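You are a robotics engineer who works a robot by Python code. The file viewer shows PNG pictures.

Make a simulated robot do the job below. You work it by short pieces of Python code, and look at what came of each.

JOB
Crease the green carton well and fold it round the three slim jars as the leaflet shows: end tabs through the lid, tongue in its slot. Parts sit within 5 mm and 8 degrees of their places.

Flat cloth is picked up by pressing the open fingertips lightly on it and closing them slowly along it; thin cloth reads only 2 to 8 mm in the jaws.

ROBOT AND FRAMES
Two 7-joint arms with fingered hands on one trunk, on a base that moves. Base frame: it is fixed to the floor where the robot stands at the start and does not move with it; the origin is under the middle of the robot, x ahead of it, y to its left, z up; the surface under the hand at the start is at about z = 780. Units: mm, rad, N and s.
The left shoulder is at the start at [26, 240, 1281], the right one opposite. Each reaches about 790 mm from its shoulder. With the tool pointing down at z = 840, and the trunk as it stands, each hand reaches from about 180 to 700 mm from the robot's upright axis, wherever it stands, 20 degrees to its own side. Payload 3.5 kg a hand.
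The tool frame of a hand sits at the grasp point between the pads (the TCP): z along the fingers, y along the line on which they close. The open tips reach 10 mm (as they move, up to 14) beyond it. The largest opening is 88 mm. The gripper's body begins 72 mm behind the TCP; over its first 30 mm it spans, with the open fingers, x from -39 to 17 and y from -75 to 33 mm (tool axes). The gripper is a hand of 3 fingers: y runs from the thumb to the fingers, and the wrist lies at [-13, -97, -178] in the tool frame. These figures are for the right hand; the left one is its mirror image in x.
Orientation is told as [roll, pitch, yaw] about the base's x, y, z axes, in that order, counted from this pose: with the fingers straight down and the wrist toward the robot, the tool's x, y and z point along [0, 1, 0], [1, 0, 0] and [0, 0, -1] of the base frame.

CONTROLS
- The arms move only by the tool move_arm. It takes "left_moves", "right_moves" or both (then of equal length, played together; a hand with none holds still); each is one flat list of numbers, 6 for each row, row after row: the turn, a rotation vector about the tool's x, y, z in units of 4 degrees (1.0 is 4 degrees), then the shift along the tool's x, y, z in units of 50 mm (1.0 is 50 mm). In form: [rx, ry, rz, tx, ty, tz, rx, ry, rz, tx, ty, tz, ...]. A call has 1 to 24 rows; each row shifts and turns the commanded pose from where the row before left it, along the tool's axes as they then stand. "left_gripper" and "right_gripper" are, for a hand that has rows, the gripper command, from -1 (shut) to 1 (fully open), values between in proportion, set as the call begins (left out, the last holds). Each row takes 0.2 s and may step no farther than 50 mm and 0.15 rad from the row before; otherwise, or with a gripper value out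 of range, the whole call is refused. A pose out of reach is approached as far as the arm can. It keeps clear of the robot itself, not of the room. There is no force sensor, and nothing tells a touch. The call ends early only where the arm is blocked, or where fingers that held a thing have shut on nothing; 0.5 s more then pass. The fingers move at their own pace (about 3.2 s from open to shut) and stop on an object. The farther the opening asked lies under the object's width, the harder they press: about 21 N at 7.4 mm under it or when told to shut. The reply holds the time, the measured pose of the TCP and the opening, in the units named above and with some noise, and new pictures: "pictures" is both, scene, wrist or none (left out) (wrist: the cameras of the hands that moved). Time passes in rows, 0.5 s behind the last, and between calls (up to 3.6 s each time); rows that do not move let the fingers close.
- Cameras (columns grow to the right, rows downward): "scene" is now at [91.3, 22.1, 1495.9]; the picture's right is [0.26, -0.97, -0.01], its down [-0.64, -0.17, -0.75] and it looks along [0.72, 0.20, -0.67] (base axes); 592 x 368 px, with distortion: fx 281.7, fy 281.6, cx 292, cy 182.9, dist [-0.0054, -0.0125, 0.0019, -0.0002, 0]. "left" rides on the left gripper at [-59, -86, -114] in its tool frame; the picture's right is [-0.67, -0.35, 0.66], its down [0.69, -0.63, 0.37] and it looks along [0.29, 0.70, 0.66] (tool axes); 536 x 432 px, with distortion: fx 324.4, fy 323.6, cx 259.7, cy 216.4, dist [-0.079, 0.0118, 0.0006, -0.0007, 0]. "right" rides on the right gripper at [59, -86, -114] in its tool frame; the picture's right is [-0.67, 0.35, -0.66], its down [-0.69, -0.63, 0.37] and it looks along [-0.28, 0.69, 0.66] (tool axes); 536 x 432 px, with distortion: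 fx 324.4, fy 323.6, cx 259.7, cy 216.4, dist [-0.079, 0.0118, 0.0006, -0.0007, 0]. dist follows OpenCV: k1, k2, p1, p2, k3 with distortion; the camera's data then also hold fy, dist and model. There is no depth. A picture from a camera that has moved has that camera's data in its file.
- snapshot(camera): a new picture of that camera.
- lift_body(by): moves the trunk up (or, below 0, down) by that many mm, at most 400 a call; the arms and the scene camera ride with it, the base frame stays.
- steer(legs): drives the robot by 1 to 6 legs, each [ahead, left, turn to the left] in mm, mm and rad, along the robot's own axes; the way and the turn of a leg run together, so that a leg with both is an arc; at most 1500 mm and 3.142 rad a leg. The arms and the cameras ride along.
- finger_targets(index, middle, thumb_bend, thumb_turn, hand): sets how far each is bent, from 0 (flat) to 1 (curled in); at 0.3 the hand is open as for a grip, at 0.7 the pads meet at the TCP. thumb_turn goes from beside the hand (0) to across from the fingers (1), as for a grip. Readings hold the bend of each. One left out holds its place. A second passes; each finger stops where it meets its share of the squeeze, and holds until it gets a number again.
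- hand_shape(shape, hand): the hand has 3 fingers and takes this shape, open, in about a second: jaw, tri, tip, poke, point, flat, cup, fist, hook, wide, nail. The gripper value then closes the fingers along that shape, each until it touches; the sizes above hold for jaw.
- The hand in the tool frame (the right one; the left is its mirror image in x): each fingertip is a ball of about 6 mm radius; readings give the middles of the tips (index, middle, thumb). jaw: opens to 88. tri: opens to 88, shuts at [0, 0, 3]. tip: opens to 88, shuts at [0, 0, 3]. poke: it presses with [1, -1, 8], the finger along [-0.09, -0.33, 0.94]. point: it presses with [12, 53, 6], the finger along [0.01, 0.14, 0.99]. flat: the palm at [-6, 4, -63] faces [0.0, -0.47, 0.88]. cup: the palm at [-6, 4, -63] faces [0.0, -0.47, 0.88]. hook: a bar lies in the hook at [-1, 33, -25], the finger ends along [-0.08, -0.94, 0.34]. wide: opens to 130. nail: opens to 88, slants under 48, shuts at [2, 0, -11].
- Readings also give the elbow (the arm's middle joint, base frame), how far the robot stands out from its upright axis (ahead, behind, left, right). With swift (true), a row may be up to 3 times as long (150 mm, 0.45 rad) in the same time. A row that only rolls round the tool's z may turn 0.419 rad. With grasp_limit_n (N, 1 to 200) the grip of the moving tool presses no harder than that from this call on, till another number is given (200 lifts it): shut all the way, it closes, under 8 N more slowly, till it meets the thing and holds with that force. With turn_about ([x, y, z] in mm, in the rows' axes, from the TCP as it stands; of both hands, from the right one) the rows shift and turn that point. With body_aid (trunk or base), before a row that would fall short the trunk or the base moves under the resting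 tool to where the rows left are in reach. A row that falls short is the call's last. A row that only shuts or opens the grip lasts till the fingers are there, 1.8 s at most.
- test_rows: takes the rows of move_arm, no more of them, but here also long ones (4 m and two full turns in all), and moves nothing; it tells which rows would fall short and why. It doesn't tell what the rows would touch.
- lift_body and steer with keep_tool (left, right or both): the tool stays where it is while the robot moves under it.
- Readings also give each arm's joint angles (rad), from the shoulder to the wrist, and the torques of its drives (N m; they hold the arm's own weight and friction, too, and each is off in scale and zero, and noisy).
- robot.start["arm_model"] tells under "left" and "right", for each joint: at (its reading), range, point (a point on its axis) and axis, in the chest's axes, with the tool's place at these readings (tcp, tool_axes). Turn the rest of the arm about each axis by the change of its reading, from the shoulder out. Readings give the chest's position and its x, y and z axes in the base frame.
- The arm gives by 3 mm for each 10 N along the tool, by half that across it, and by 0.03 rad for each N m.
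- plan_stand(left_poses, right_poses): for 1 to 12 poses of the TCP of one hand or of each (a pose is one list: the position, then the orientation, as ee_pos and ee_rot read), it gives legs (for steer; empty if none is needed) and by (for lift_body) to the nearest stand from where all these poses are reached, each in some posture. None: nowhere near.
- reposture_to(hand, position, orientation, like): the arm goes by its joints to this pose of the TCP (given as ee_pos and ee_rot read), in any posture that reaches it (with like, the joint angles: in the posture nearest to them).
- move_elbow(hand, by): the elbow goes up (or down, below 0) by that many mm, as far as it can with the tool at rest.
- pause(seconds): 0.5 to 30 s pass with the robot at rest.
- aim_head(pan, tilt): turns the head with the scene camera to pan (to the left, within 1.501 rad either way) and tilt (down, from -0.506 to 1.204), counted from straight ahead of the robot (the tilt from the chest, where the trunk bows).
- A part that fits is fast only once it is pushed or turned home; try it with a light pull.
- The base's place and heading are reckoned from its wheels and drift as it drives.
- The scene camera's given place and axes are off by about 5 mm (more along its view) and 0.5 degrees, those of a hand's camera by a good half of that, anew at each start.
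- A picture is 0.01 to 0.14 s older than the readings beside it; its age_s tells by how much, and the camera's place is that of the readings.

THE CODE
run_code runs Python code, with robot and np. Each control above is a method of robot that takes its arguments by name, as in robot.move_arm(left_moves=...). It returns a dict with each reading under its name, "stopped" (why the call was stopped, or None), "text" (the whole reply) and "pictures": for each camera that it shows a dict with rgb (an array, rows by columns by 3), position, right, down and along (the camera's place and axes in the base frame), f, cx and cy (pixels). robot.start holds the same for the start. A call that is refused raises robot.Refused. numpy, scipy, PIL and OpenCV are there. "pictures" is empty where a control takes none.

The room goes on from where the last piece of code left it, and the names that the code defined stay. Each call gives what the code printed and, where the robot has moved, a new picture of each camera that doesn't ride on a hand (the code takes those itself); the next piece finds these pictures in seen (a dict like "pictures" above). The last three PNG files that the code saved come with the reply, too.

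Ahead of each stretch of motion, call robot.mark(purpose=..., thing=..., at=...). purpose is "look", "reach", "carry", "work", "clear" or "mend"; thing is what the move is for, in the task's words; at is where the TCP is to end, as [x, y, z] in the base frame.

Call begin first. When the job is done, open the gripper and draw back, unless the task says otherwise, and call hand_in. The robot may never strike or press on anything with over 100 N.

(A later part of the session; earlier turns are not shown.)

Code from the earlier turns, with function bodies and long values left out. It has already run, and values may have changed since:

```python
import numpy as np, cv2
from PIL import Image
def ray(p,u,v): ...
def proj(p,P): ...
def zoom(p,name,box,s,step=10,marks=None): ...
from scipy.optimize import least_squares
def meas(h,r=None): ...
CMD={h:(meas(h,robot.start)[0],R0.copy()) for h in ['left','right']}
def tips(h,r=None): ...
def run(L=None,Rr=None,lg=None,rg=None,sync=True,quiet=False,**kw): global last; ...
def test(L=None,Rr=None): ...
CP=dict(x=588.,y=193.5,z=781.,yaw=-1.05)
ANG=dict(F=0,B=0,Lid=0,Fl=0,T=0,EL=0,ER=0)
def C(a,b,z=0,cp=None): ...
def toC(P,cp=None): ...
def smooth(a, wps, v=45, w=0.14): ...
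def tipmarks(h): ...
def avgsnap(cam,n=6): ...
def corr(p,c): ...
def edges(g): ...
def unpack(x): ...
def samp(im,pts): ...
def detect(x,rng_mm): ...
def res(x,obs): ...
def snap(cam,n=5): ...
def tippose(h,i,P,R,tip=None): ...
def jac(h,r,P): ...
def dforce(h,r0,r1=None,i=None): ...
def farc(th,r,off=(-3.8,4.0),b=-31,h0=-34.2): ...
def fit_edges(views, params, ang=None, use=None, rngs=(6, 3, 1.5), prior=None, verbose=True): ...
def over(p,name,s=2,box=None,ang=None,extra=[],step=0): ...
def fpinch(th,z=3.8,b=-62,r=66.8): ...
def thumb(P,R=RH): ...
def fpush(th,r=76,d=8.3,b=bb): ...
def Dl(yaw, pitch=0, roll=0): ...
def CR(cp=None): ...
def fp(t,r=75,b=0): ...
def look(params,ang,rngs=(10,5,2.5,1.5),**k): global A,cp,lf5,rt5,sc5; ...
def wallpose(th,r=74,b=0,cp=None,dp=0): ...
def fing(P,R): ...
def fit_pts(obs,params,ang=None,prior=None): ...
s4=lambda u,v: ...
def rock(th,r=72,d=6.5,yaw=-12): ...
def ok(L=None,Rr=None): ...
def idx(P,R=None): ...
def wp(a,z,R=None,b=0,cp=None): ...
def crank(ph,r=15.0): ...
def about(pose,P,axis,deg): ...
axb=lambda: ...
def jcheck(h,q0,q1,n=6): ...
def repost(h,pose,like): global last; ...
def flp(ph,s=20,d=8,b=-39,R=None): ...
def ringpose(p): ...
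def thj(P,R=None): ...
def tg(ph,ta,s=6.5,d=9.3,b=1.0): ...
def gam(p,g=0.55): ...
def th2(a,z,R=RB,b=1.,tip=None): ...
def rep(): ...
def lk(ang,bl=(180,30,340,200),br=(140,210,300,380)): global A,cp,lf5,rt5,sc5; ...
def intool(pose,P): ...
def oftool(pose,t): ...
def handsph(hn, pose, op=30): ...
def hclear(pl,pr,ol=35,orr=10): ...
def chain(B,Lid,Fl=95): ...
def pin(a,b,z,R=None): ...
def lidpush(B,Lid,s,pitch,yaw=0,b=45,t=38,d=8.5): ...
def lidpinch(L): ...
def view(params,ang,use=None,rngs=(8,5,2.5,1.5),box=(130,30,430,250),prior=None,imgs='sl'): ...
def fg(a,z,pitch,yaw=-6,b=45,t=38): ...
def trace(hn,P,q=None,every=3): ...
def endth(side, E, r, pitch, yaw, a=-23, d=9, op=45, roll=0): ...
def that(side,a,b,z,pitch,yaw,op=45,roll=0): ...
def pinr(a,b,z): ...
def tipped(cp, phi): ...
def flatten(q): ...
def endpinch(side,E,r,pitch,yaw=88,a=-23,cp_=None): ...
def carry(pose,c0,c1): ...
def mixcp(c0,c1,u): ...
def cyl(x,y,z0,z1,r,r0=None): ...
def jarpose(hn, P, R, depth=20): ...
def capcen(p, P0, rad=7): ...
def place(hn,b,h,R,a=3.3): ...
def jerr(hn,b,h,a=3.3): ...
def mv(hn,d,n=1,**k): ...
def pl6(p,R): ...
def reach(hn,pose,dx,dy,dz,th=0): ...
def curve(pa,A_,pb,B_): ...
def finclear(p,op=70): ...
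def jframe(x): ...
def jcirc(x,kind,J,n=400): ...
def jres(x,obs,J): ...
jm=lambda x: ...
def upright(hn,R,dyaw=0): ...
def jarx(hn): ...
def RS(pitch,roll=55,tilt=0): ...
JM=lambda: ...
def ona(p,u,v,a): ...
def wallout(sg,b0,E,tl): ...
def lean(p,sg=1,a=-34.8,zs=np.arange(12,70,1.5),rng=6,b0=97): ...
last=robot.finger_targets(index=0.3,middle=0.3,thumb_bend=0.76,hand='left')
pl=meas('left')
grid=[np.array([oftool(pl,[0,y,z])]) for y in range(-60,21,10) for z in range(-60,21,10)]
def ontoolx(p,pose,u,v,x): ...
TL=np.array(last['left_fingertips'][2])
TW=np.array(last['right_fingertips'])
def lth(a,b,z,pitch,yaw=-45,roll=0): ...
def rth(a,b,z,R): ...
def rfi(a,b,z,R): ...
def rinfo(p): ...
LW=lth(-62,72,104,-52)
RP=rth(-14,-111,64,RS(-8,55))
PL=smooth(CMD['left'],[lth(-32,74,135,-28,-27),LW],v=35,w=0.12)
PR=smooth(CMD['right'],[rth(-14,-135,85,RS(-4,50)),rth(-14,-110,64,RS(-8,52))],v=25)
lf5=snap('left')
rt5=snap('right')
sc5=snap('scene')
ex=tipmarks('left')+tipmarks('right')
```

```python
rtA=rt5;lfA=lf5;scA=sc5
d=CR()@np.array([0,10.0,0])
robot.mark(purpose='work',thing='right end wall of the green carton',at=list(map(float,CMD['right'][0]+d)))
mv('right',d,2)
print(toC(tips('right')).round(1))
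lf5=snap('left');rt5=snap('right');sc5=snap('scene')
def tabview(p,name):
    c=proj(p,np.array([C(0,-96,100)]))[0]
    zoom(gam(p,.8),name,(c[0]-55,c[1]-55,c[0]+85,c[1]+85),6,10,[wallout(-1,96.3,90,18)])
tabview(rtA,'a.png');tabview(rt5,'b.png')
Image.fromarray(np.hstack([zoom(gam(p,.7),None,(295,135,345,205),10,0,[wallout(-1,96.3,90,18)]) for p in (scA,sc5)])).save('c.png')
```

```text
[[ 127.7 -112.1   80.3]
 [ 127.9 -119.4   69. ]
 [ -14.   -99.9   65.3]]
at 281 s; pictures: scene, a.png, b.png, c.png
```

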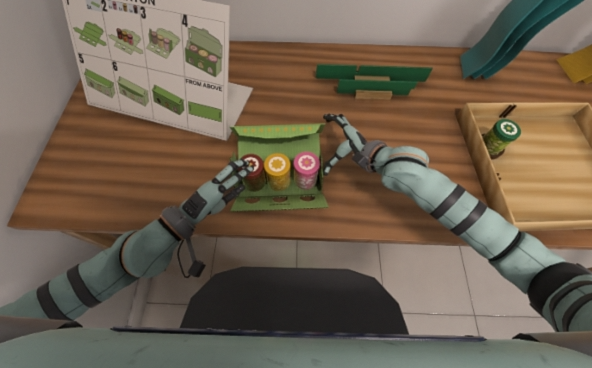

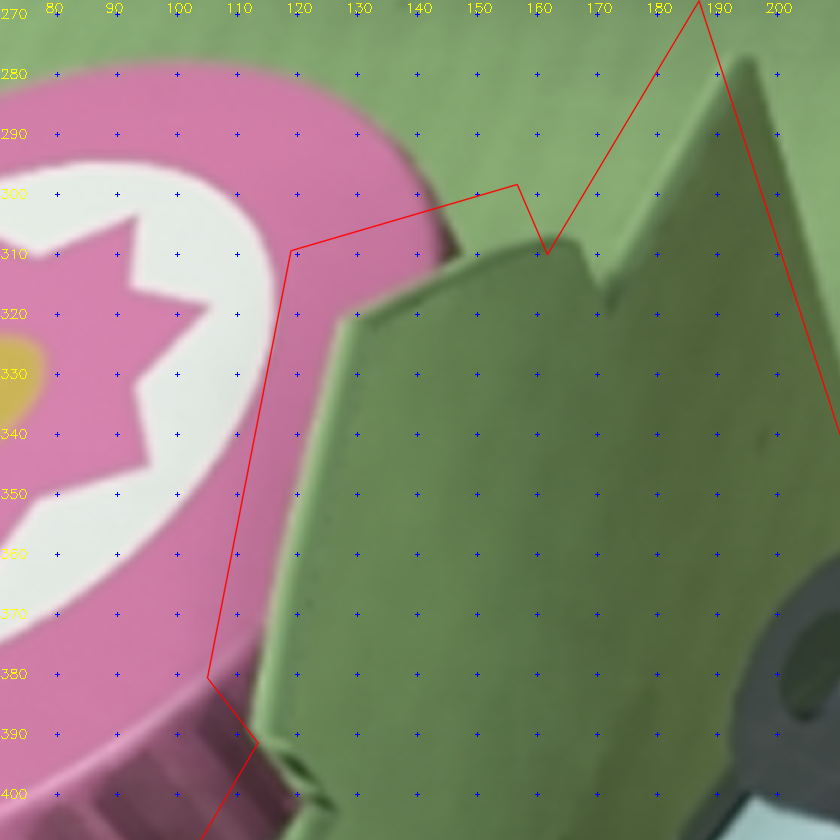

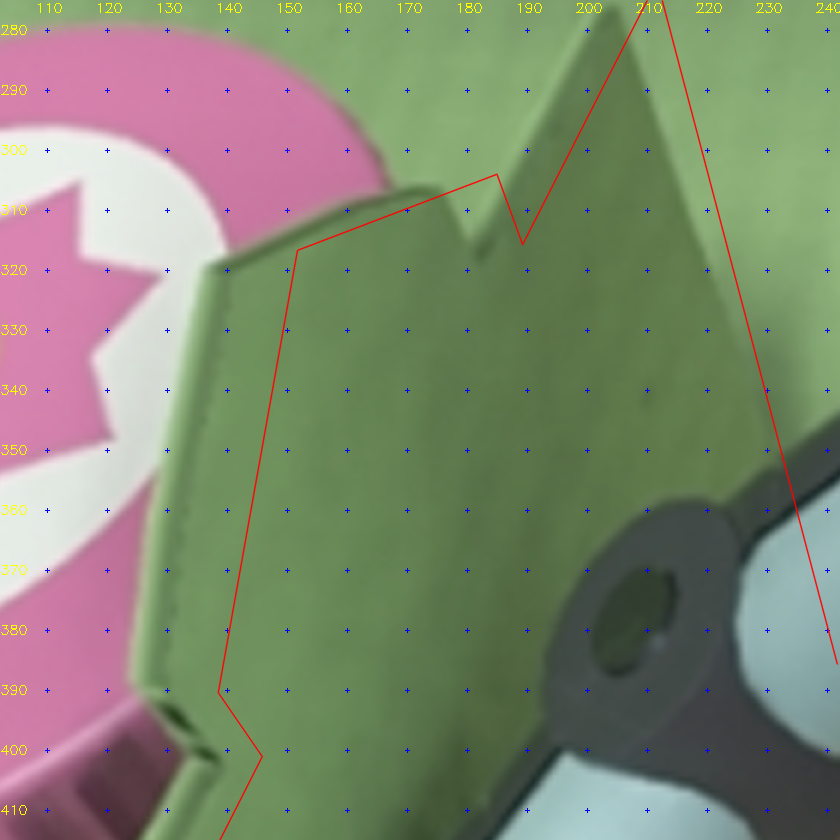

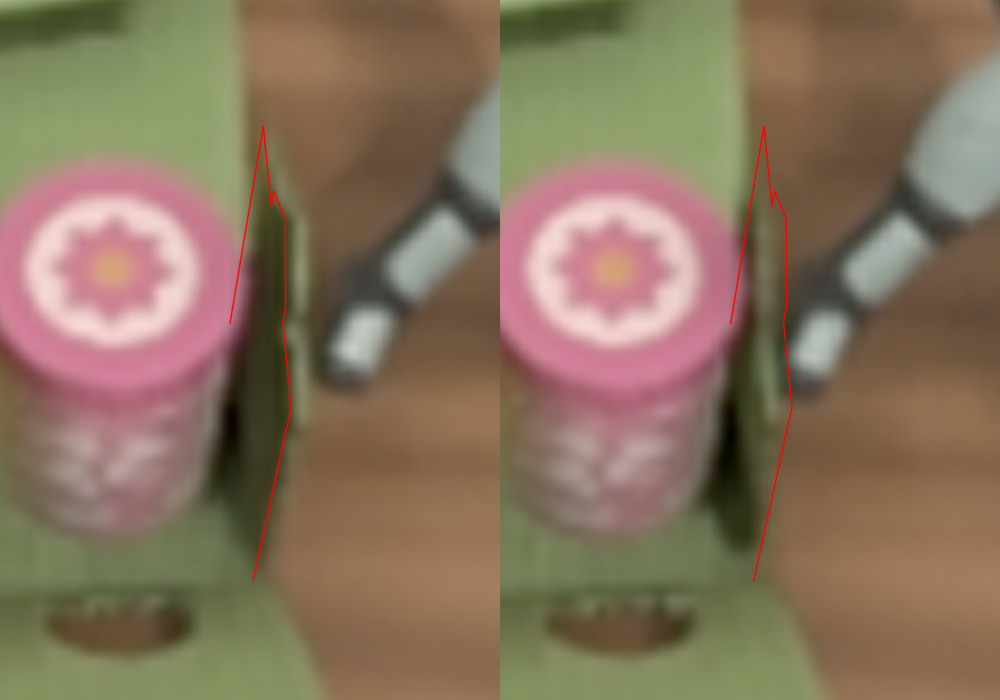

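```python
pr=meas('right')
grid=[np.array([oftool(pr,[3,y,z])]) for y in range(-80,81,20) for z in range(-100,1,20)]
zoom(gam(sc5,.7),'a.png',(305,100,395,190),11,0,grid+[np.array([oftool(pr,[3,0,-20]),oftool(pr,[3,0,0]),oftool(pr,[3,40,0])])])
print(last['right_fingertips'])
```

```text
[[4.9, 71.0, -12.2], [-8.5, 71.0, -11.0], [0.3, -72.0, -13.0]]
at 281 s; pictures: a.png
```

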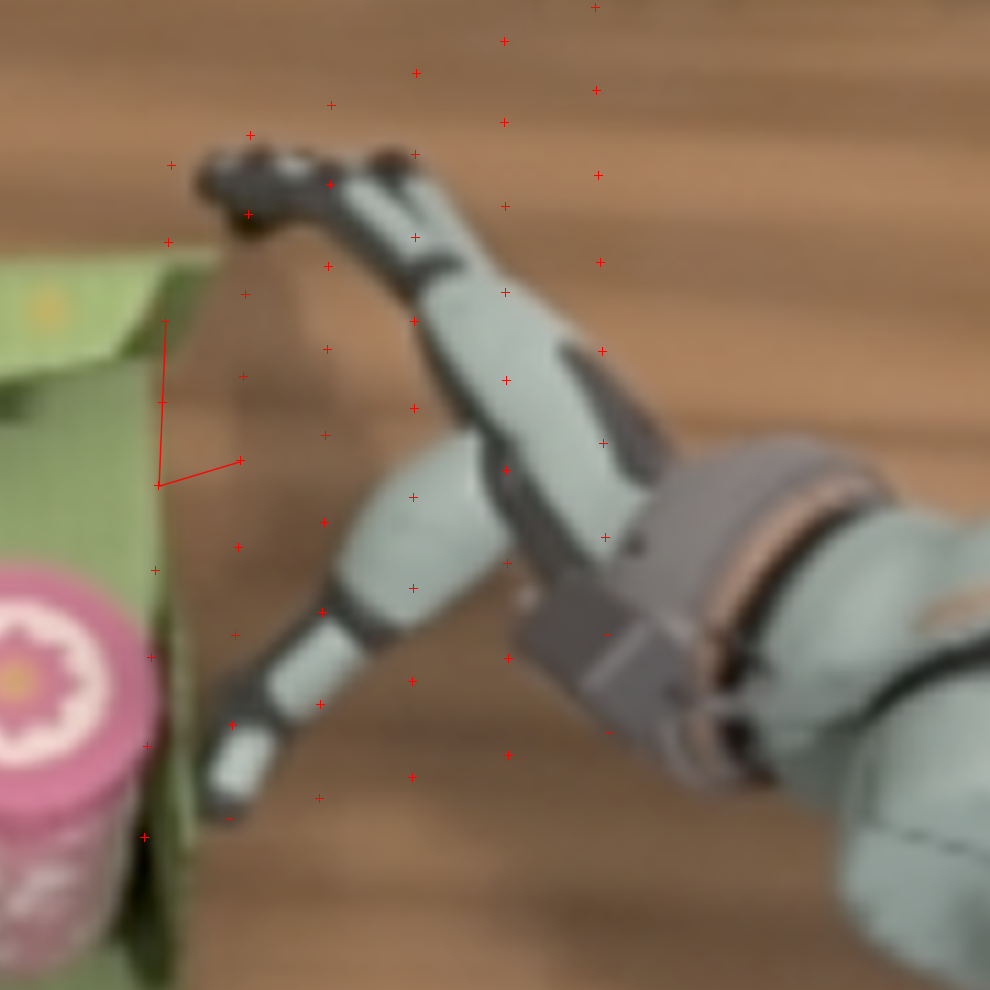

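```python
def chs(pts):
    S=[]
    for (a,ra),(b,rb) in zip(pts[:-1],pts[1:]):
        n=max(2,int(np.linalg.norm(np.subtract(a,b))/2.5))
        S+=[(np.array(a)*(1-u)+np.array(b)*u,ra*(1-u)+rb*u) for u in np.linspace(0,1,n)]
    return S
WIDE={'idx':chs([((4.7,70.5,-11.5),6),((6,68,-24),7),((8,58,-40),8),((10,30,-63),10)]),
 'mid':chs([((-8.5,71,-11),6),((-10,71,-25),7),((-12,62,-45),8),((-14,32,-68),10)]),
 'th':chs([((0,-72,-13),6),((0,-60,-26),8),((0,-42,-48),10),((0,-30,-61),16),((0,-21,-77),14)]),
 'body':chs([((0,16,-78),15),((0,-58,-112),20)])+chs([((-12,16,-78),13),((-18,-58,-112),20)])+chs([((-13,-62,-128),36),((-13,-97,-178),48)])+chs([((15,-75,-125),12),((59,-86,-114),19)])}
def panels(A):
    uv=lambda d:np.array([np.cos(np.radians(d)),0,np.sin(np.radians(d))]);Y=np.array([0,1.,0]);o={}
    u=uv(180-A['F']);o['F']=(np.array([-36.2,0,0]),u,Y,87,101.4,uv(270-A['F']))
    O=np.array([36.2,0,0]);u=uv(A['B']);o['B']=(O,u,Y,87.6,101.4,uv(A['B']-90))
    O=O+87.6*u;t=A['B']+A['Lid'];o['Lid']=(O,uv(t),Y,74.6,108,uv(t-90))
    O=O+74.6*uv(t);t+=A['Fl'];o['Fl']=(O,uv(t),Y,26,90,uv(t-90))
    for nm,sg in (('EL',1),('ER',-1)): o[nm]=(np.array([0,sg*96.3,0]),uv(90),uv(0),88,34.8,sg*Y)
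    return o
def gaps(pose,A,H=WIDE,lim=6):
    out=[];Pn=panels(A)
    for k,S in H.items():
        c=toC(np.array([s[0] for s in S])@pose[1].T+pose[0]);r=np.array([s[1] for s in S])
        t=(c[:,2]-r).min()+1.8
        if t<lim+6: out.append(f'{k}-table {t:.1f}')
        for nm,(O,u,w,Lr,hw,n) in Pn.items():
            q=O+np.clip((c-O)@u,0,Lr)[:,None]*u+np.clip((c-O)@w,-hw,hw)[:,None]*w
            d=np.linalg.norm(c-q,axis=1);i=np.argmin(d-r);g=d[i]-r[i]-0.9
            if g<lim: out.append(f'{k}-{nm} {g:.1f} n{(c[i]-q[i])@n/d[i]:.2f} r{(q[i]-O)@u:.0f} w{(q[i]-O)@w:.0f}')
    return out
def bw(B,r,d,b,R):
    t=np.radians(B);return rfi(36.2+r*np.cos(t)+d*np.sin(t),b,r*np.sin(t)-d*np.cos(t),R)
TW=np.array([[4.7,70.5,-11.5],[-8.5,71,-11],[0.3,-72,-13]])
W=[(20.6,104,15,-96,RS(10,68,10)),(20.6,94,13,-96,RS(10,68,10)),(24,86,13,-96,RS(10,68,10)),(30,80,12,-95,RS(10,68,9)),(45,76,11,-93,RS(11,67,3)),(62,72,10,-92,RS(11,66,-5)),(81,66,8.5,-91,RS(11,65,-13)),(90,60,7.5,-91,RS(6,65,-15))]
q=None
for w in W:
    p=bw(*w);A_=dict(ANG,B=w[0],Lid=min(91,152-w[0]));print(w[:4],gaps(p,A_));rinfo(p)
PA=smooth(CMD['right'],[rfi(140,-108,48,RS(3,60,6)),bw(*W[0])],v=20,w=.09)
for p in PA: print(toC(oftool(p,TW[0])).round(),toC(oftool(p,TW[2])).round(),gaps(p,ANG))
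PB=smooth(PA[-1],[bw(*w) for w in W[1:]],v=9,w=.06)
trace('right',PA+PB,every=2);test(Rr=PA+PB[::2])
```

```text
(20.6, 104, 15, -96) ['mid-table 6.0']
   tips [[139.0, -96.0, 23.0], [137.0, -100.0, 10.0], [2.0, -122.0, 53.0]] wrist [  15. -282.  101.] cam [  22. -194.  143.]
(20.6, 94, 13, -96) ['idx-B 5.1 n0.71 r88 w-101', 'idx-Lid 2.3 n0.81 r0 w-108', 'mid-table 4.4']
   tips [[129.0, -96.0, 21.0], [127.0, -100.0, 9.0], [-8.0, -122.0, 51.0]] wrist [   4. -282.  100.] cam [  12. -194.  141.]
(24, 86, 13, -96) ['idx-B 2.0 n0.94 r88 w-101', 'idx-Lid -2.0 n0.17 r0 w-108', 'mid-table 6.6']
   tips [[120.0, -96.0, 23.0], [118.0, -100.0, 11.0], [-17.0, -122.0, 53.0]] wrist [  -4. -282.  102.] cam [   3. -194.  144.]
(30, 80, 12, -95) ['idx-B 0.8 n0.82 r84 w-101', 'idx-Lid -1.8 n-0.65 r0 w-108']
   tips [[111.0, -95.0, 30.0], [110.0, -99.0, 17.0], [-26.0, -121.0, 57.0]] wrist [ -14. -281.  106.] cam [  -8. -193.  148.]
(45, 76, 11, -93) ['idx-B -0.7 n0.68 r81 w-101', 'idx-Lid -1.0 n-0.83 r0 w-108']
   tips [[98.0, -93.0, 46.0], [97.0, -98.0, 34.0], [-41.0, -121.0, 60.0]] wrist [ -32. -280.  113.] cam [ -31. -192.  154.]
(62, 72, 10, -92) ['idx-B -1.7 n0.74 r78 w-101', 'idx-Lid 0.5 n-0.94 r0 w-108']
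   tips [[79.0, -92.0, 59.0], [80.0, -97.0, 47.0], [-61.0, -120.0, 54.0]] wrist [ -59. -278.  110.] cam [ -64. -189.  149.]
(81, 66, 8.5, -91) ['idx-B -2.7 n0.81 r73 w-101', 'idx-Lid 3.7 n-0.90 r0 w-108']
   tips [[55.0, -91.0, 64.0], [58.0, -96.0, 52.0], [-83.0, -119.0, 40.0]] wrist [ -89. -276.   99.] cam [ -99. -186.  135.]
(90, 60, 7.5, -91) ['idx-B -3.9 n0.70 r67 w-101', 'idx-ER -0.3 n0.40 r65 w35', 'mid-B 3.9 n0.99 r51 w-101', 'mid-ER 5.6 n-0.02 r48 w35']
   tips [[44.0, -91.0, 60.0], [47.0, -96.0, 48.0], [-94.0, -108.0, 26.0]] wrist [-116. -264.   81.] cam [-122. -175.  118.]
[ 133. -112.   71.] [  -9. -106.   65.] ['th-ER 3.4 n1.00 r65 w-9']
[ 137. -112.   62.] [  -5. -112.   65.] []
[ 140. -109.   53.] [  -2. -116.   64.] []
[ 140. -106.   43.] [  -1. -120.   62.] []
[ 140. -102.   33.] [   1. -121.   58.] []
[139. -96.  23.] [   2. -122.   53.] ['mid-table 6.0']
0 [ 0.44  0.68 -0.81  1.7   0.78 -0.4   1.3 ] 0.0 0.16
2 [ 0.81  0.84 -1.32  1.56  1.07 -0.03  1.3 ] 0.0 0.34
4 [ 1.11  0.78 -1.8   1.38  0.85  0.42  1.66] 0.0 0.19
6 [ 1.13  0.73 -1.9   1.3   0.79  0.57  1.73] 0.0 0.04
8 [ 1.1   0.78 -1.85  1.4   0.83  0.51  1.65] 0.0 0.05
10 [ 1.03  0.84 -1.76  1.51  0.87  0.44  1.49] 0.0 0.09
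12 [ 0.9   0.89 -1.6   1.6   0.9   0.37  1.28] 0.0 0.1
14 [ 0.77  0.9  -1.47  1.66  0.92  0.34  1.08] 0.0 0.1
16 [ 0.59  0.88 -1.32  1.69  0.92  0.32  0.88] 0.0 0.11
17 [ 0.5   0.84 -1.25  1.69  0.96  0.32  0.76] 0.0 0.13
every row is in reach
right fingertips at the last pose, as now bent (base frame): [[596.0, 146.0, 845.0], [599.0, 141.0, 832.0], [460.0, 116.0, 816.0]]
at 281 s; pictures: scene
```

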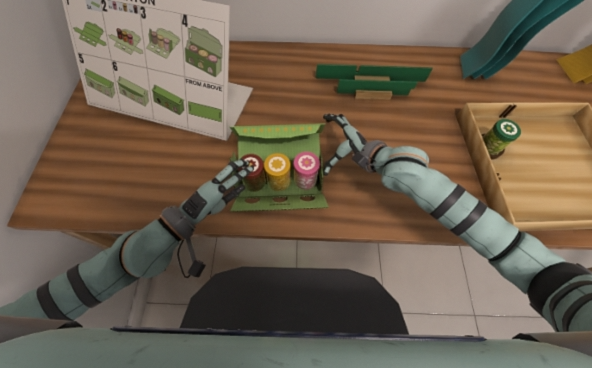

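```python
robot.mark(purpose='reach',thing='back wall of the green carton',at=list(map(float,PA[-1][0])))
run(Rr=PA)
print(toC(tips('right')).round(1))
lf5=snap('left');rt5=snap('right');sc5=snap('scene');ex=tipmarks('left')+tipmarks('right')
over(gam(rt5,.8),'b.png',2,extra=ex)
Image.fromarray(np.hstack([zoom(gam(p,.7),None,(295,135,345,205),10,0,[wallout(-1,96.3,90,18)]) for p in (scA,sc5)])).save('c.png')
Image.fromarray(np.hstack([zoom(gam(p,.7),None,(360,145,430,215),8,10,[wallout(-1,96.3,90,18)]) for p in (lfA,lf5)])).save('a.png')
```

```text
right pos [613.  139.3 811.5] err [-1.95 -0.86 -0.3 ] rpy [69.9 13.6 12.3] rerr 0.09 open 129.2 
   q [1.211, 0.705, -2.019, 1.297, 0.908, 0.634, 1.663] tau [12.8, 5.2, 4.05, 0.19, 0.18, 0.4, -0.02] elbow [446.9, -162.0, 1116.8]
[[ 137.5  -97.2   22.5]
 [ 135.1 -101.1    9.9]
 [  -0.1 -122.8   52.3]]
at 282 s; pictures: scene, b.png, c.png, a.png
```

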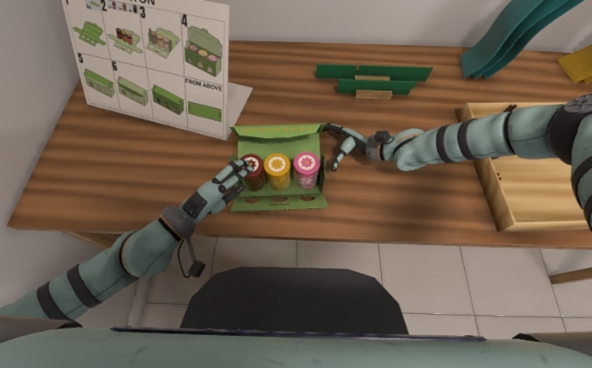

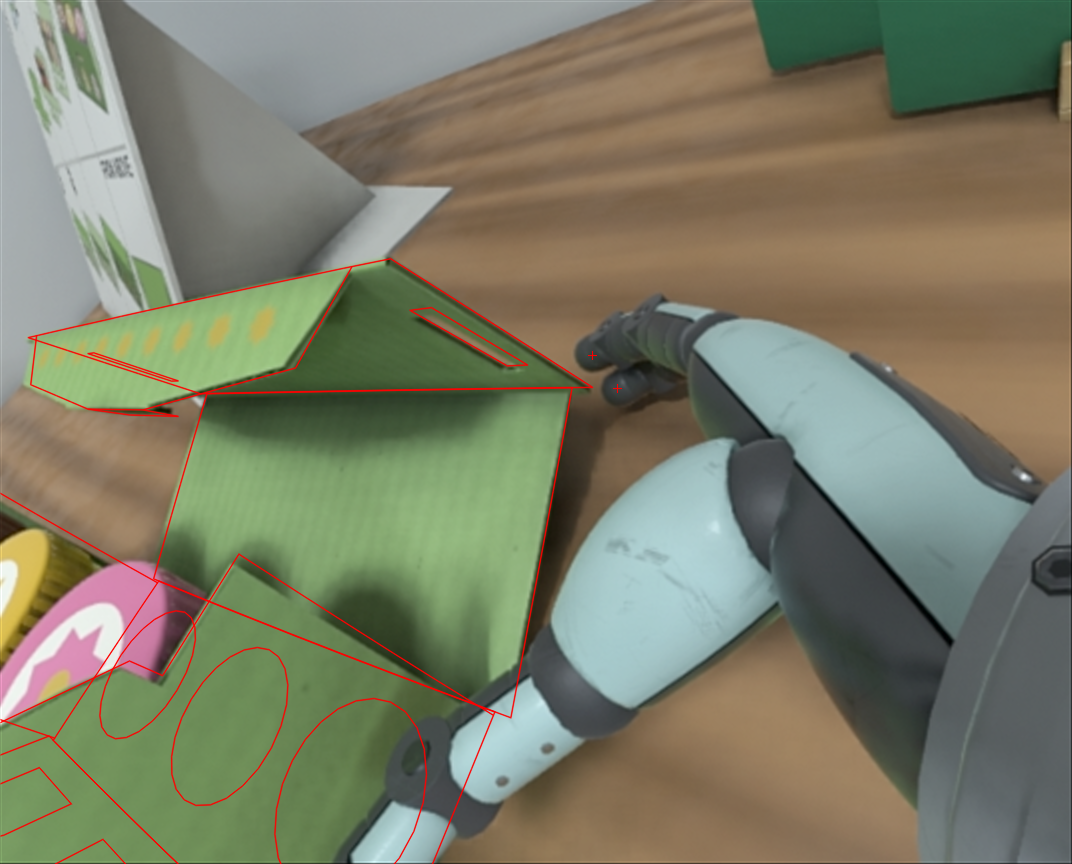

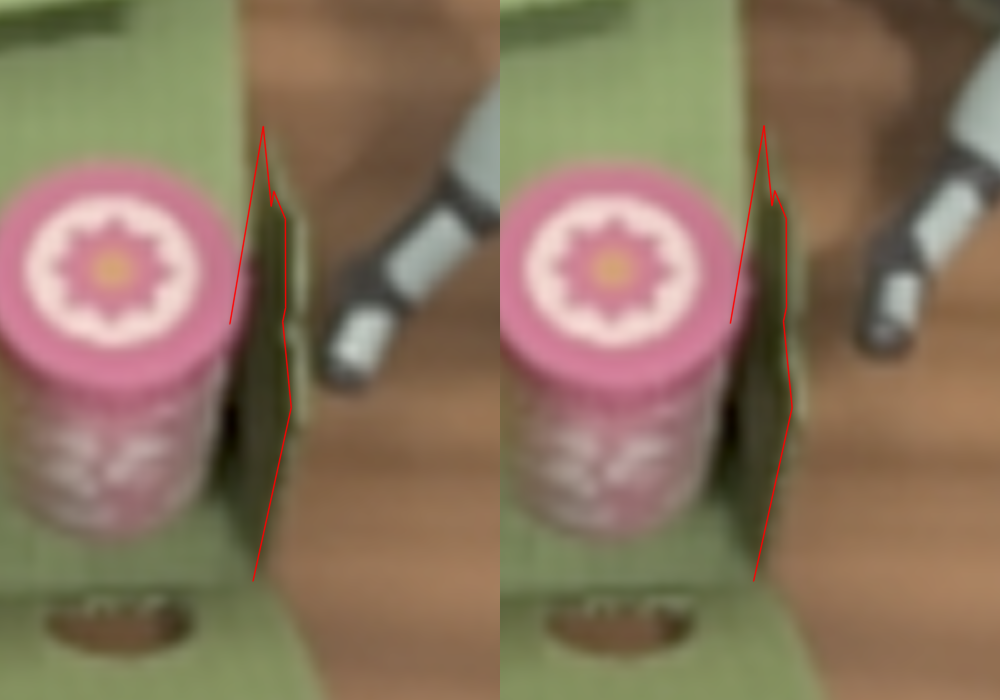

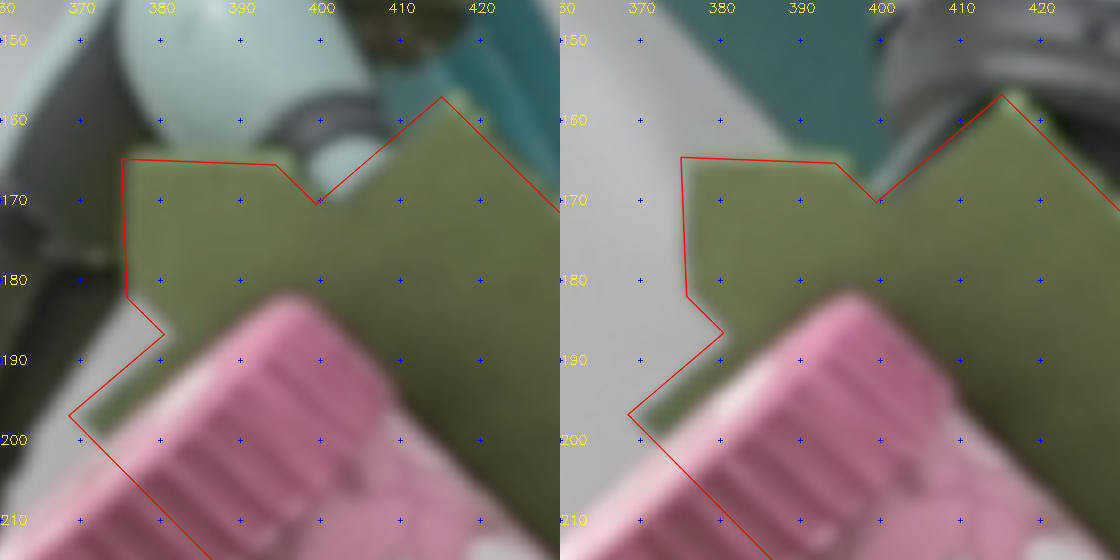

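```python
def tabb(p,sg=-1,pts=((-12,95.5),(-9,98),(-6,100.5),(-3,103),(-20,88),(-25,88),(-30,88))):
    im=p['rgb'].astype(np.float32);bs=np.arange(84,112,.1);prof=0
    for a,z in pts:
        col=samp(im,proj(p,np.array([C(a,sg*b,z) for b in bs]))[None])[0];prof=prof+col/len(pts)
    return bs,prof
scB=snap('scene',20)
import matplotlib;matplotlib.use('Agg')
```

```text
Traceback (most recent call last):
  File "code159", line 7, in <module>
    import matplotlib;matplotlib.use('Agg')
    ^^^^^^^^^^^^^^^^^
ModuleNotFoundError: No module named 'matplotlib'
at 282 s; pictures: none, as the robot has not moved
```

```python
for p in (scA,scB):
    bs,pf=tabb(p);f=pf[:,0]-pf[:,1];lo=f[80:170].min();hi=f[-30:].mean();i=np.where(f<(lo+hi)/2)[0][-1]
    g=pf[:,1];j=np.argmin(g[:150]);k=j+np.argmax(g[j:]>(g[j]+g[j:j+90].max())/2)
    print('outer',bs[i].round(2),'inner',bs[k].round(2),np.array(p['position']).round(1))
# relative shifts by ECC: tab against the pink jar and the lid
def shift(p,q,box,ch=1):
    x0,y0,x1,y1=box;a=p['rgb'].astype(np.float32);b=q['rgb'].astype(np.float32);U,V=np.meshgrid(np.arange(x0,x1,.5),np.arange(y0,y1,.5))
    from scipy.ndimage import map_coordinates as mc
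    f=lambda s:np.concatenate([(mc(b[...,c],[V+s[1],U+s[0]],order=3)*(1+s[2])-mc(a[...,c],[V,U],order=3)).ravel() for c in range(3)])
    return least_squares(f,[0,0,0],diff_step=None,x_scale=[1,1,.1],jac=lambda s:np.array([(f(s+e)-f(s-e))/(2*np.abs(e).sum()) for e in np.diag([.05,.05,.01])]).T).x.round(2)
print('tab',shift(scA,scB,(320,156,327,178)),'jar',shift(scA,scB,(296,153,316,172)),'front',shift(scA,scB,(295,196,330,212)))
```

```text
outer 100.1 inner 97.6 [ 239.1  202.  1386.8]
outer 99.8 inner 96.1 [ 240.3  202.2 1386.2]
tab [-0.19  0.17 -0.08] jar [ 0.01 -0.02  0.  ] front [-0.01  0.11 -0.04]
at 282 s; pictures: none, as the robot has not moved
```

```python
robot.mark(purpose='work',thing='back wall of the green carton',at=list(map(float,bw(81,66,11.5,-91,RS(11,65,-13))[0])))
last=robot.finger_targets(middle=1.0,hand='right');print(last['stopped'],last['right_fingertips'],last['right_bend'],last['right_shape'])
print(toC(tips('right')).round(1))
lf5=snap('left');rt5=snap('right');sc5=snap('scene');ex=tipmarks('left')+tipmarks('right')
over(sc5,'a.png',4,(190,90,410,250),extra=ex);over(gam(lf5,.8),'b.png',2,extra=ex);over(gam(rt5,.8),'c.png',2,extra=ex)
```

```text
None [[4.9, 71.0, -12.2], [-8.8, 29.8, -2.4], [0.3, -72.0, -13.0]] [0.13, 0.52, 0.0, 1.0] fingers
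[[ 137.5  -96.9   22.8]
 [  93.5  -99.8   16.8]
 [  -0.  -122.5   52.8]]
at 284 s; pictures: scene, a.png, b.png, c.png
```

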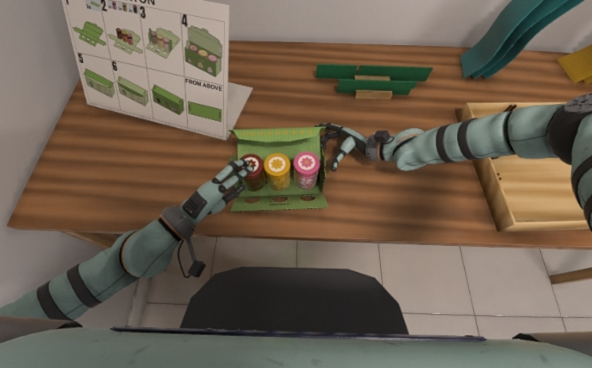

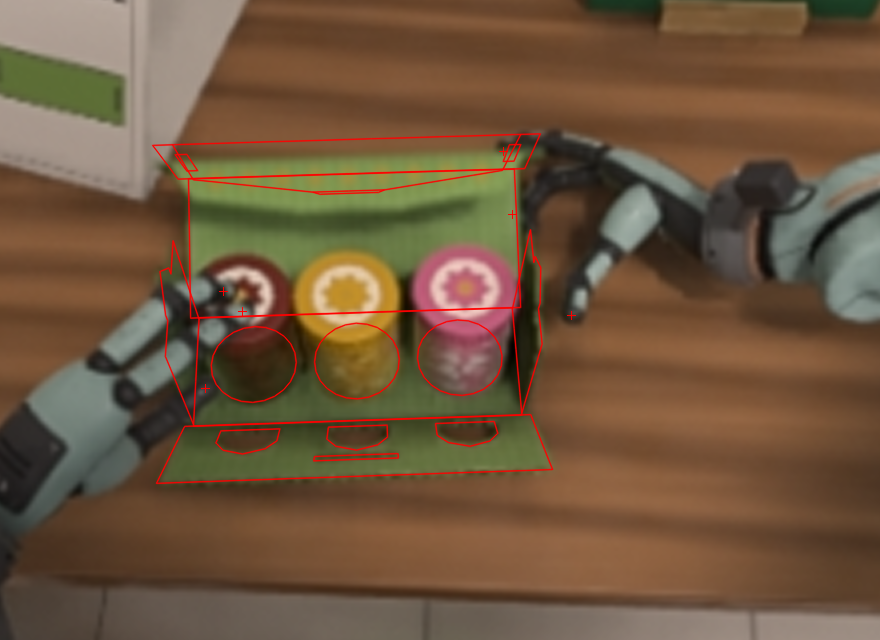

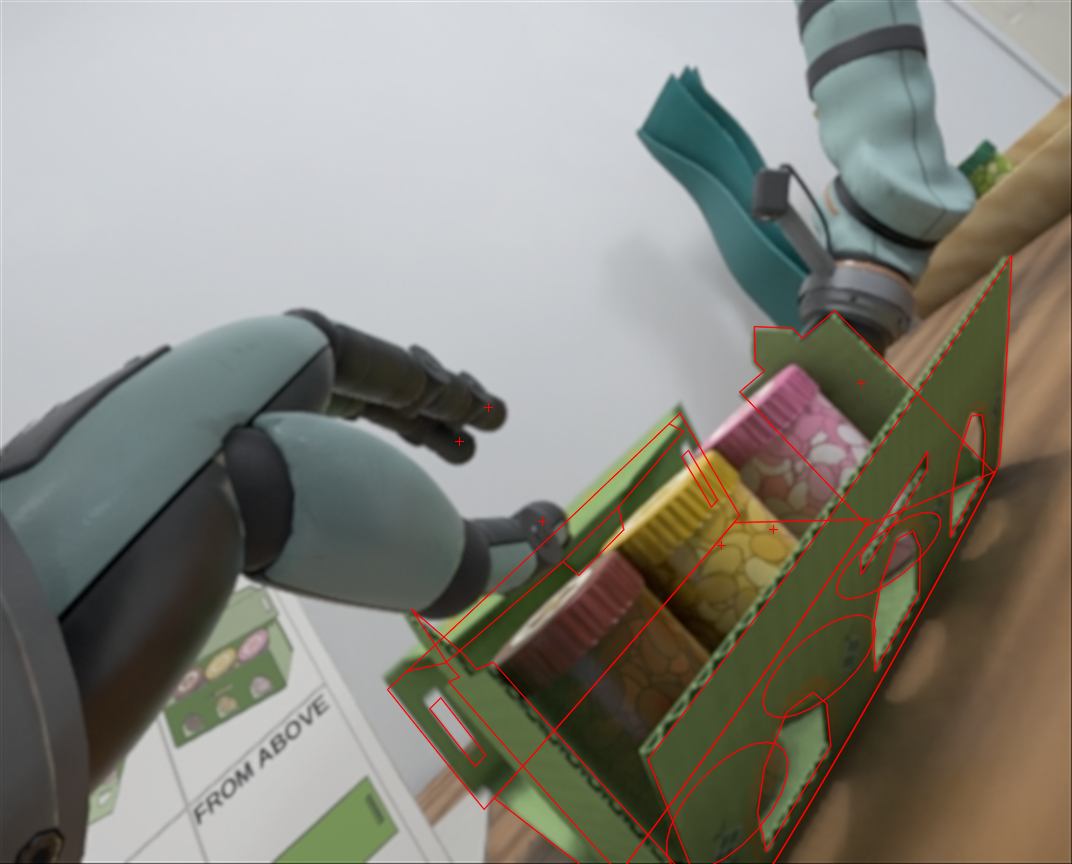

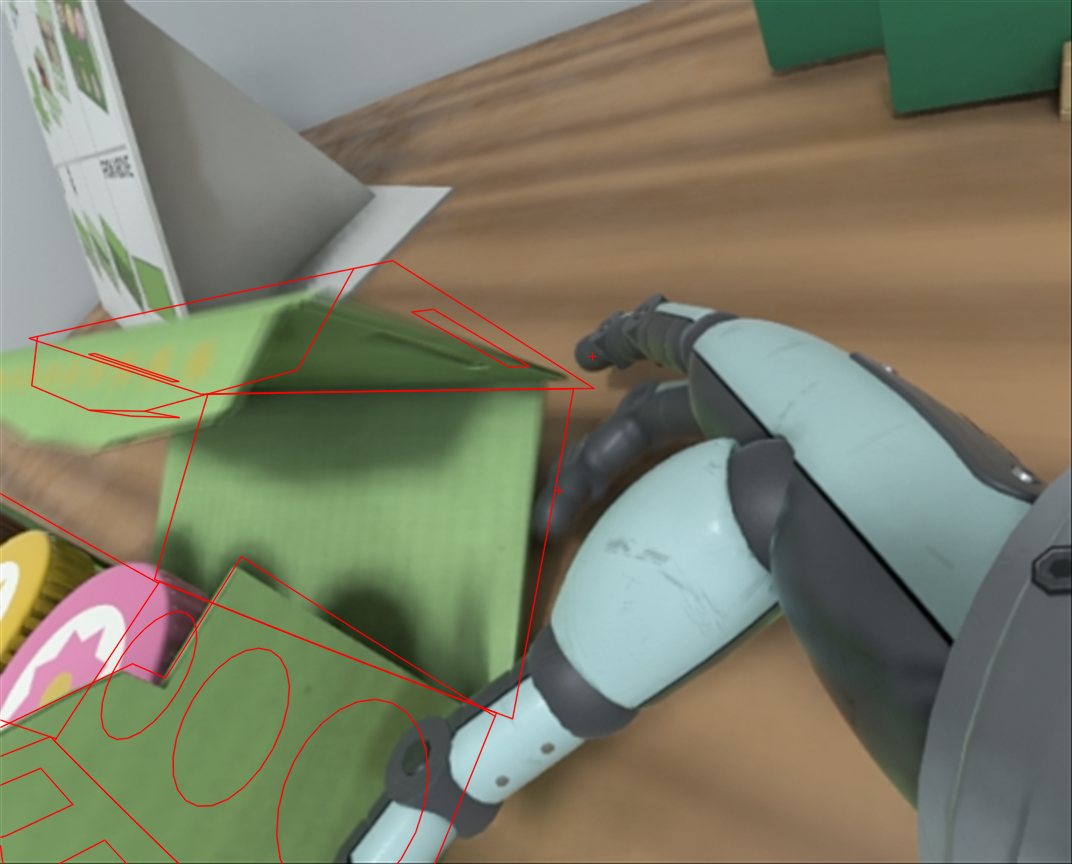

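```python
r=robot.snapshot(camera='right');print([k for k in r.keys()]);print(r['text'][:900])
lf5=snap('left');rt5=snap('right');sc5=snap('scene');ex=tipmarks('left')+tipmarks('right')
over(sc5,'a.png',4,(190,90,410,250),extra=ex);over(gam(rt5,.8),'c.png',2,extra=ex)
```

```text
['stopped', 'text', 'taken', 'pictures']
taken
at 284 s; pictures: a.png, c.png
```

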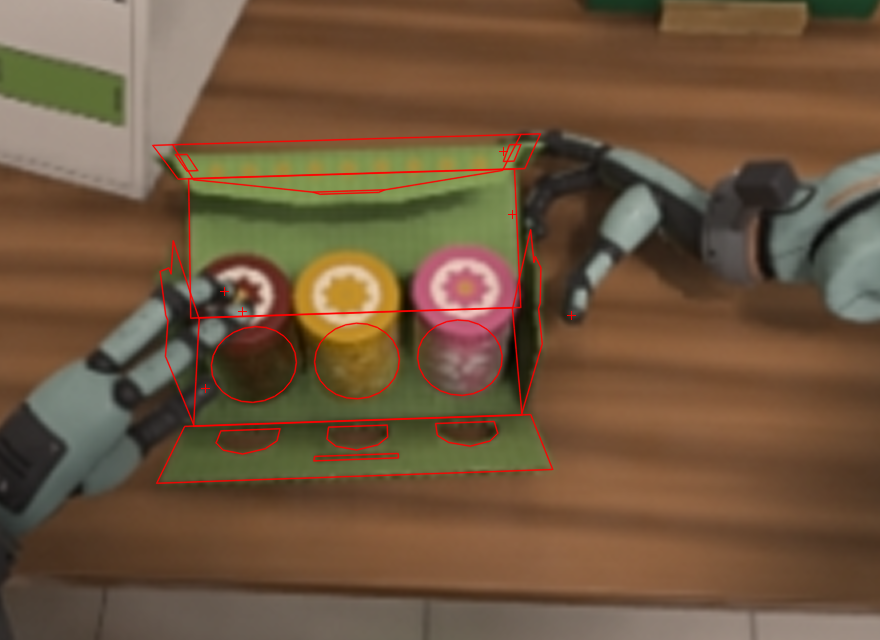

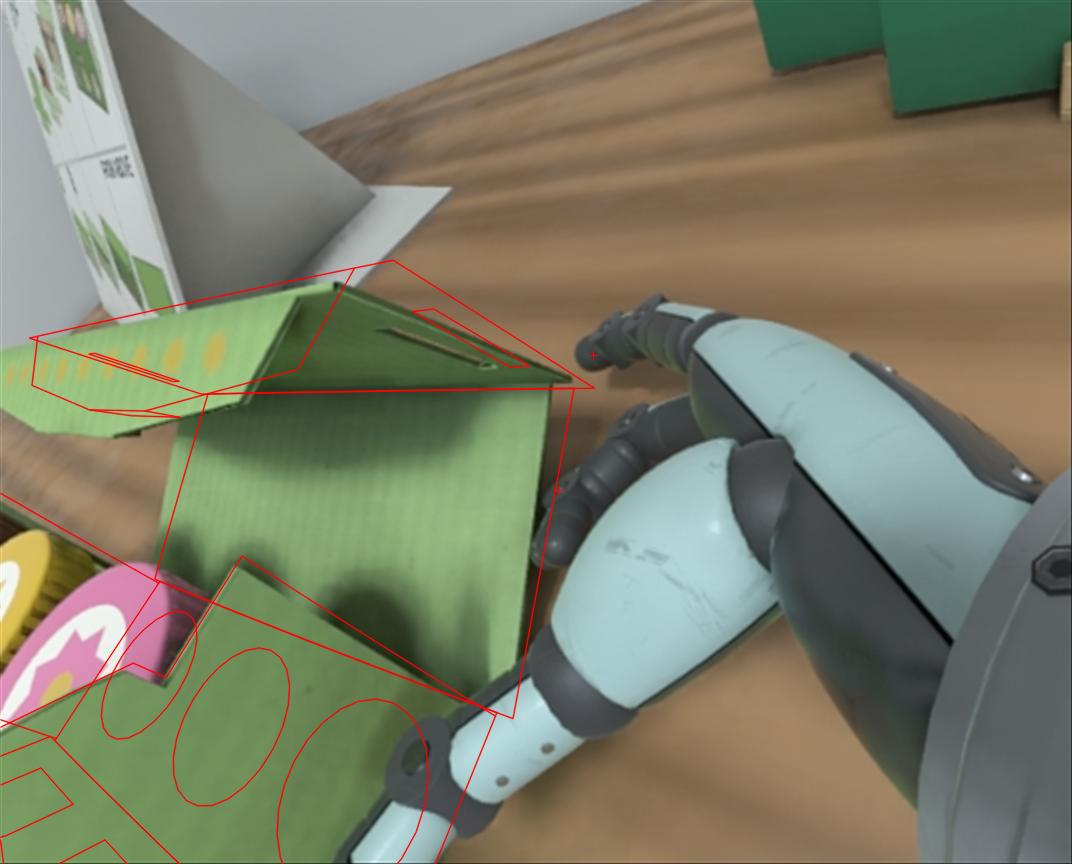

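```python
pr=meas('right');m=ontoolx(rt5,pr,555/2,545/2,-9);print(m.round(1),toC(oftool(pr,m)).round(1))
view(['x','y','yaw','B','Lid','Fl'],dict(ANG,B=28.5),imgs='r',rngs=(6,4,2.5,1.5))
W=[(28,88,15,-95,RS(10,68,10)),(31,75,13,-94,RS(10,68,8)),(42,71,12,-93,RS(11,67,4))]
PB=smooth(CMD['right'],[bw(*w) for w in W],v=9,w=.06)
HW={k:WIDE[k] for k in ('idx','th','body')}
for w in W: print(gaps(bw(*w),dict(ANG,B=w[0]),HW),toC(oftool(bw(*w),m)).round(1))
```

```text
[ -9.    7.3 -10.7] [  73.9 -111.1   24.7]
[70, 23, 28] 30.4 {'x': (542.31, 0.41), 'y': (235.75, 0.36), 'yaw': (2.6, 0.11), 'B': (27.46, 0.45), 'Lid': (91.0, 0.48), 'Fl': (86.53, 1.41)}
t 283.8
['idx-B 3.7 n0.70 r88 w-101', 'idx-Lid -0.0 n0.44 r0 w-108'] [  58.  -109.6   30.2]
['idx-B 1.0 n0.70 r79 w-101', 'idx-Lid 2.2 n-0.88 r0 w-108'] [  44.2 -108.6   27.4]
['idx-B -0.1 n0.73 r76 w-101', 'idx-Lid 3.9 n-0.93 r0 w-108'] [  34.4 -108.8   34.8]
at 284 s; pictures: c.png
```

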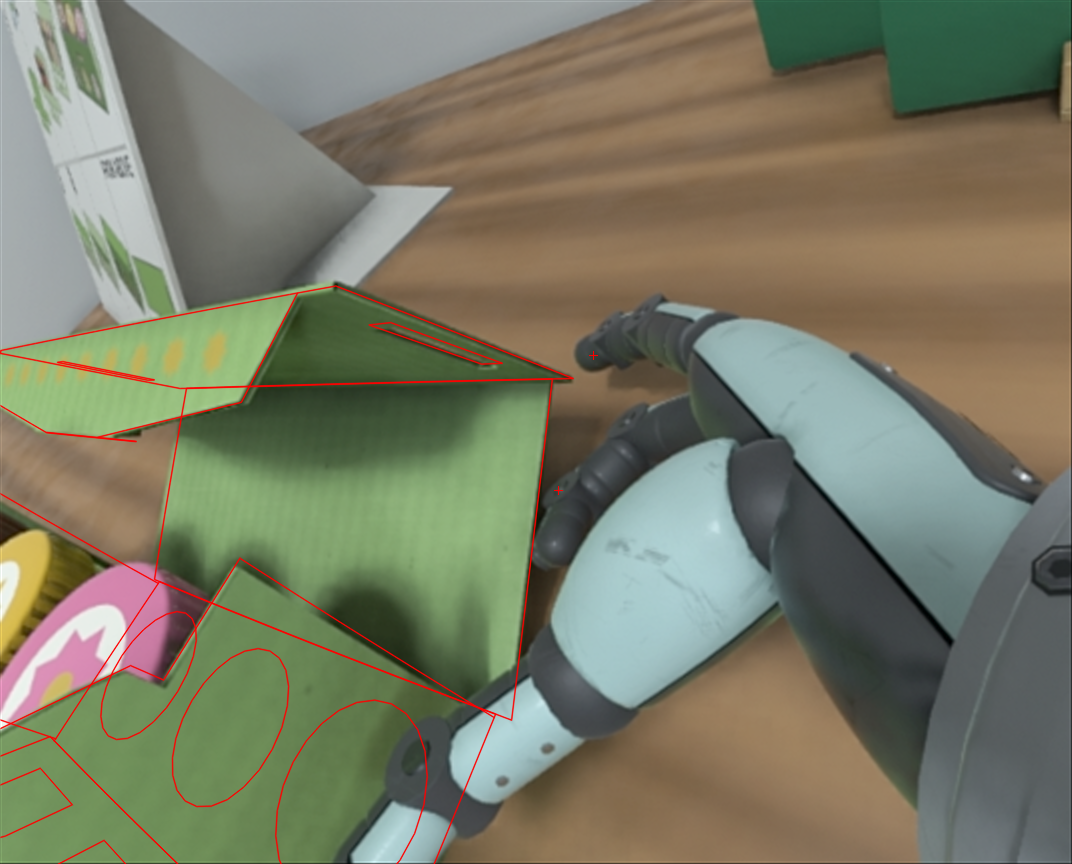

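```python
W=[(28,88,16,-95,RS(10,68,10)),(31,75,13.5,-94,RS(10,68,8)),(43,71,12,-93,RS(11,67,4))]
PB=smooth(CMD['right'],[bw(*w) for w in W],v=9,w=.06)
ok(None,PB)
run(Rr=PB);print(last['right_fingertips'],last['right_bend']);print(toC(tips('right')).round(1))
view(['x','y','yaw','B','Lid','Fl'],dict(ANG,B=43,Fl=89),imgs='slr',rngs=(6,4,2.5,1.5),box=(150,60,450,280))
```

```text
right pos [572.  139.5 822.3] err [ 0.03 -0.43  0.34] rpy [67.9  8.4 13.1] rerr 0.35 open 126.9 
   q [1.098, 0.834, -1.862, 1.524, 1.002, 0.497, 1.377] tau [10.96, 4.36, 4.23, 0.78, -0.04, 0.53, -0.07] elbow [417.3, -205.8, 1112.0]
[[4.9, 71.0, -12.2], [-8.2, -6.3, -48.2], [0.3, -72.0, -13.0]] [0.12, 1.0, 0.0, 1.0]
[[  97.   -93.6   40.2]
 [  28.9 -145.1   52.8]
 [ -42.3 -121.8   57.1]]
[67, 25, 61] 44.3 {'x': (542.32, 0.39), 'y': (235.02, 0.35), 'yaw': (2.38, 0.1), 'B': (42.41, 0.61), 'Lid': (90.94, 0.61), 'Fl': (88.37, 2.13)}
t 286.8
at 287 s; pictures: scene, a.png, b.png, c.png
```

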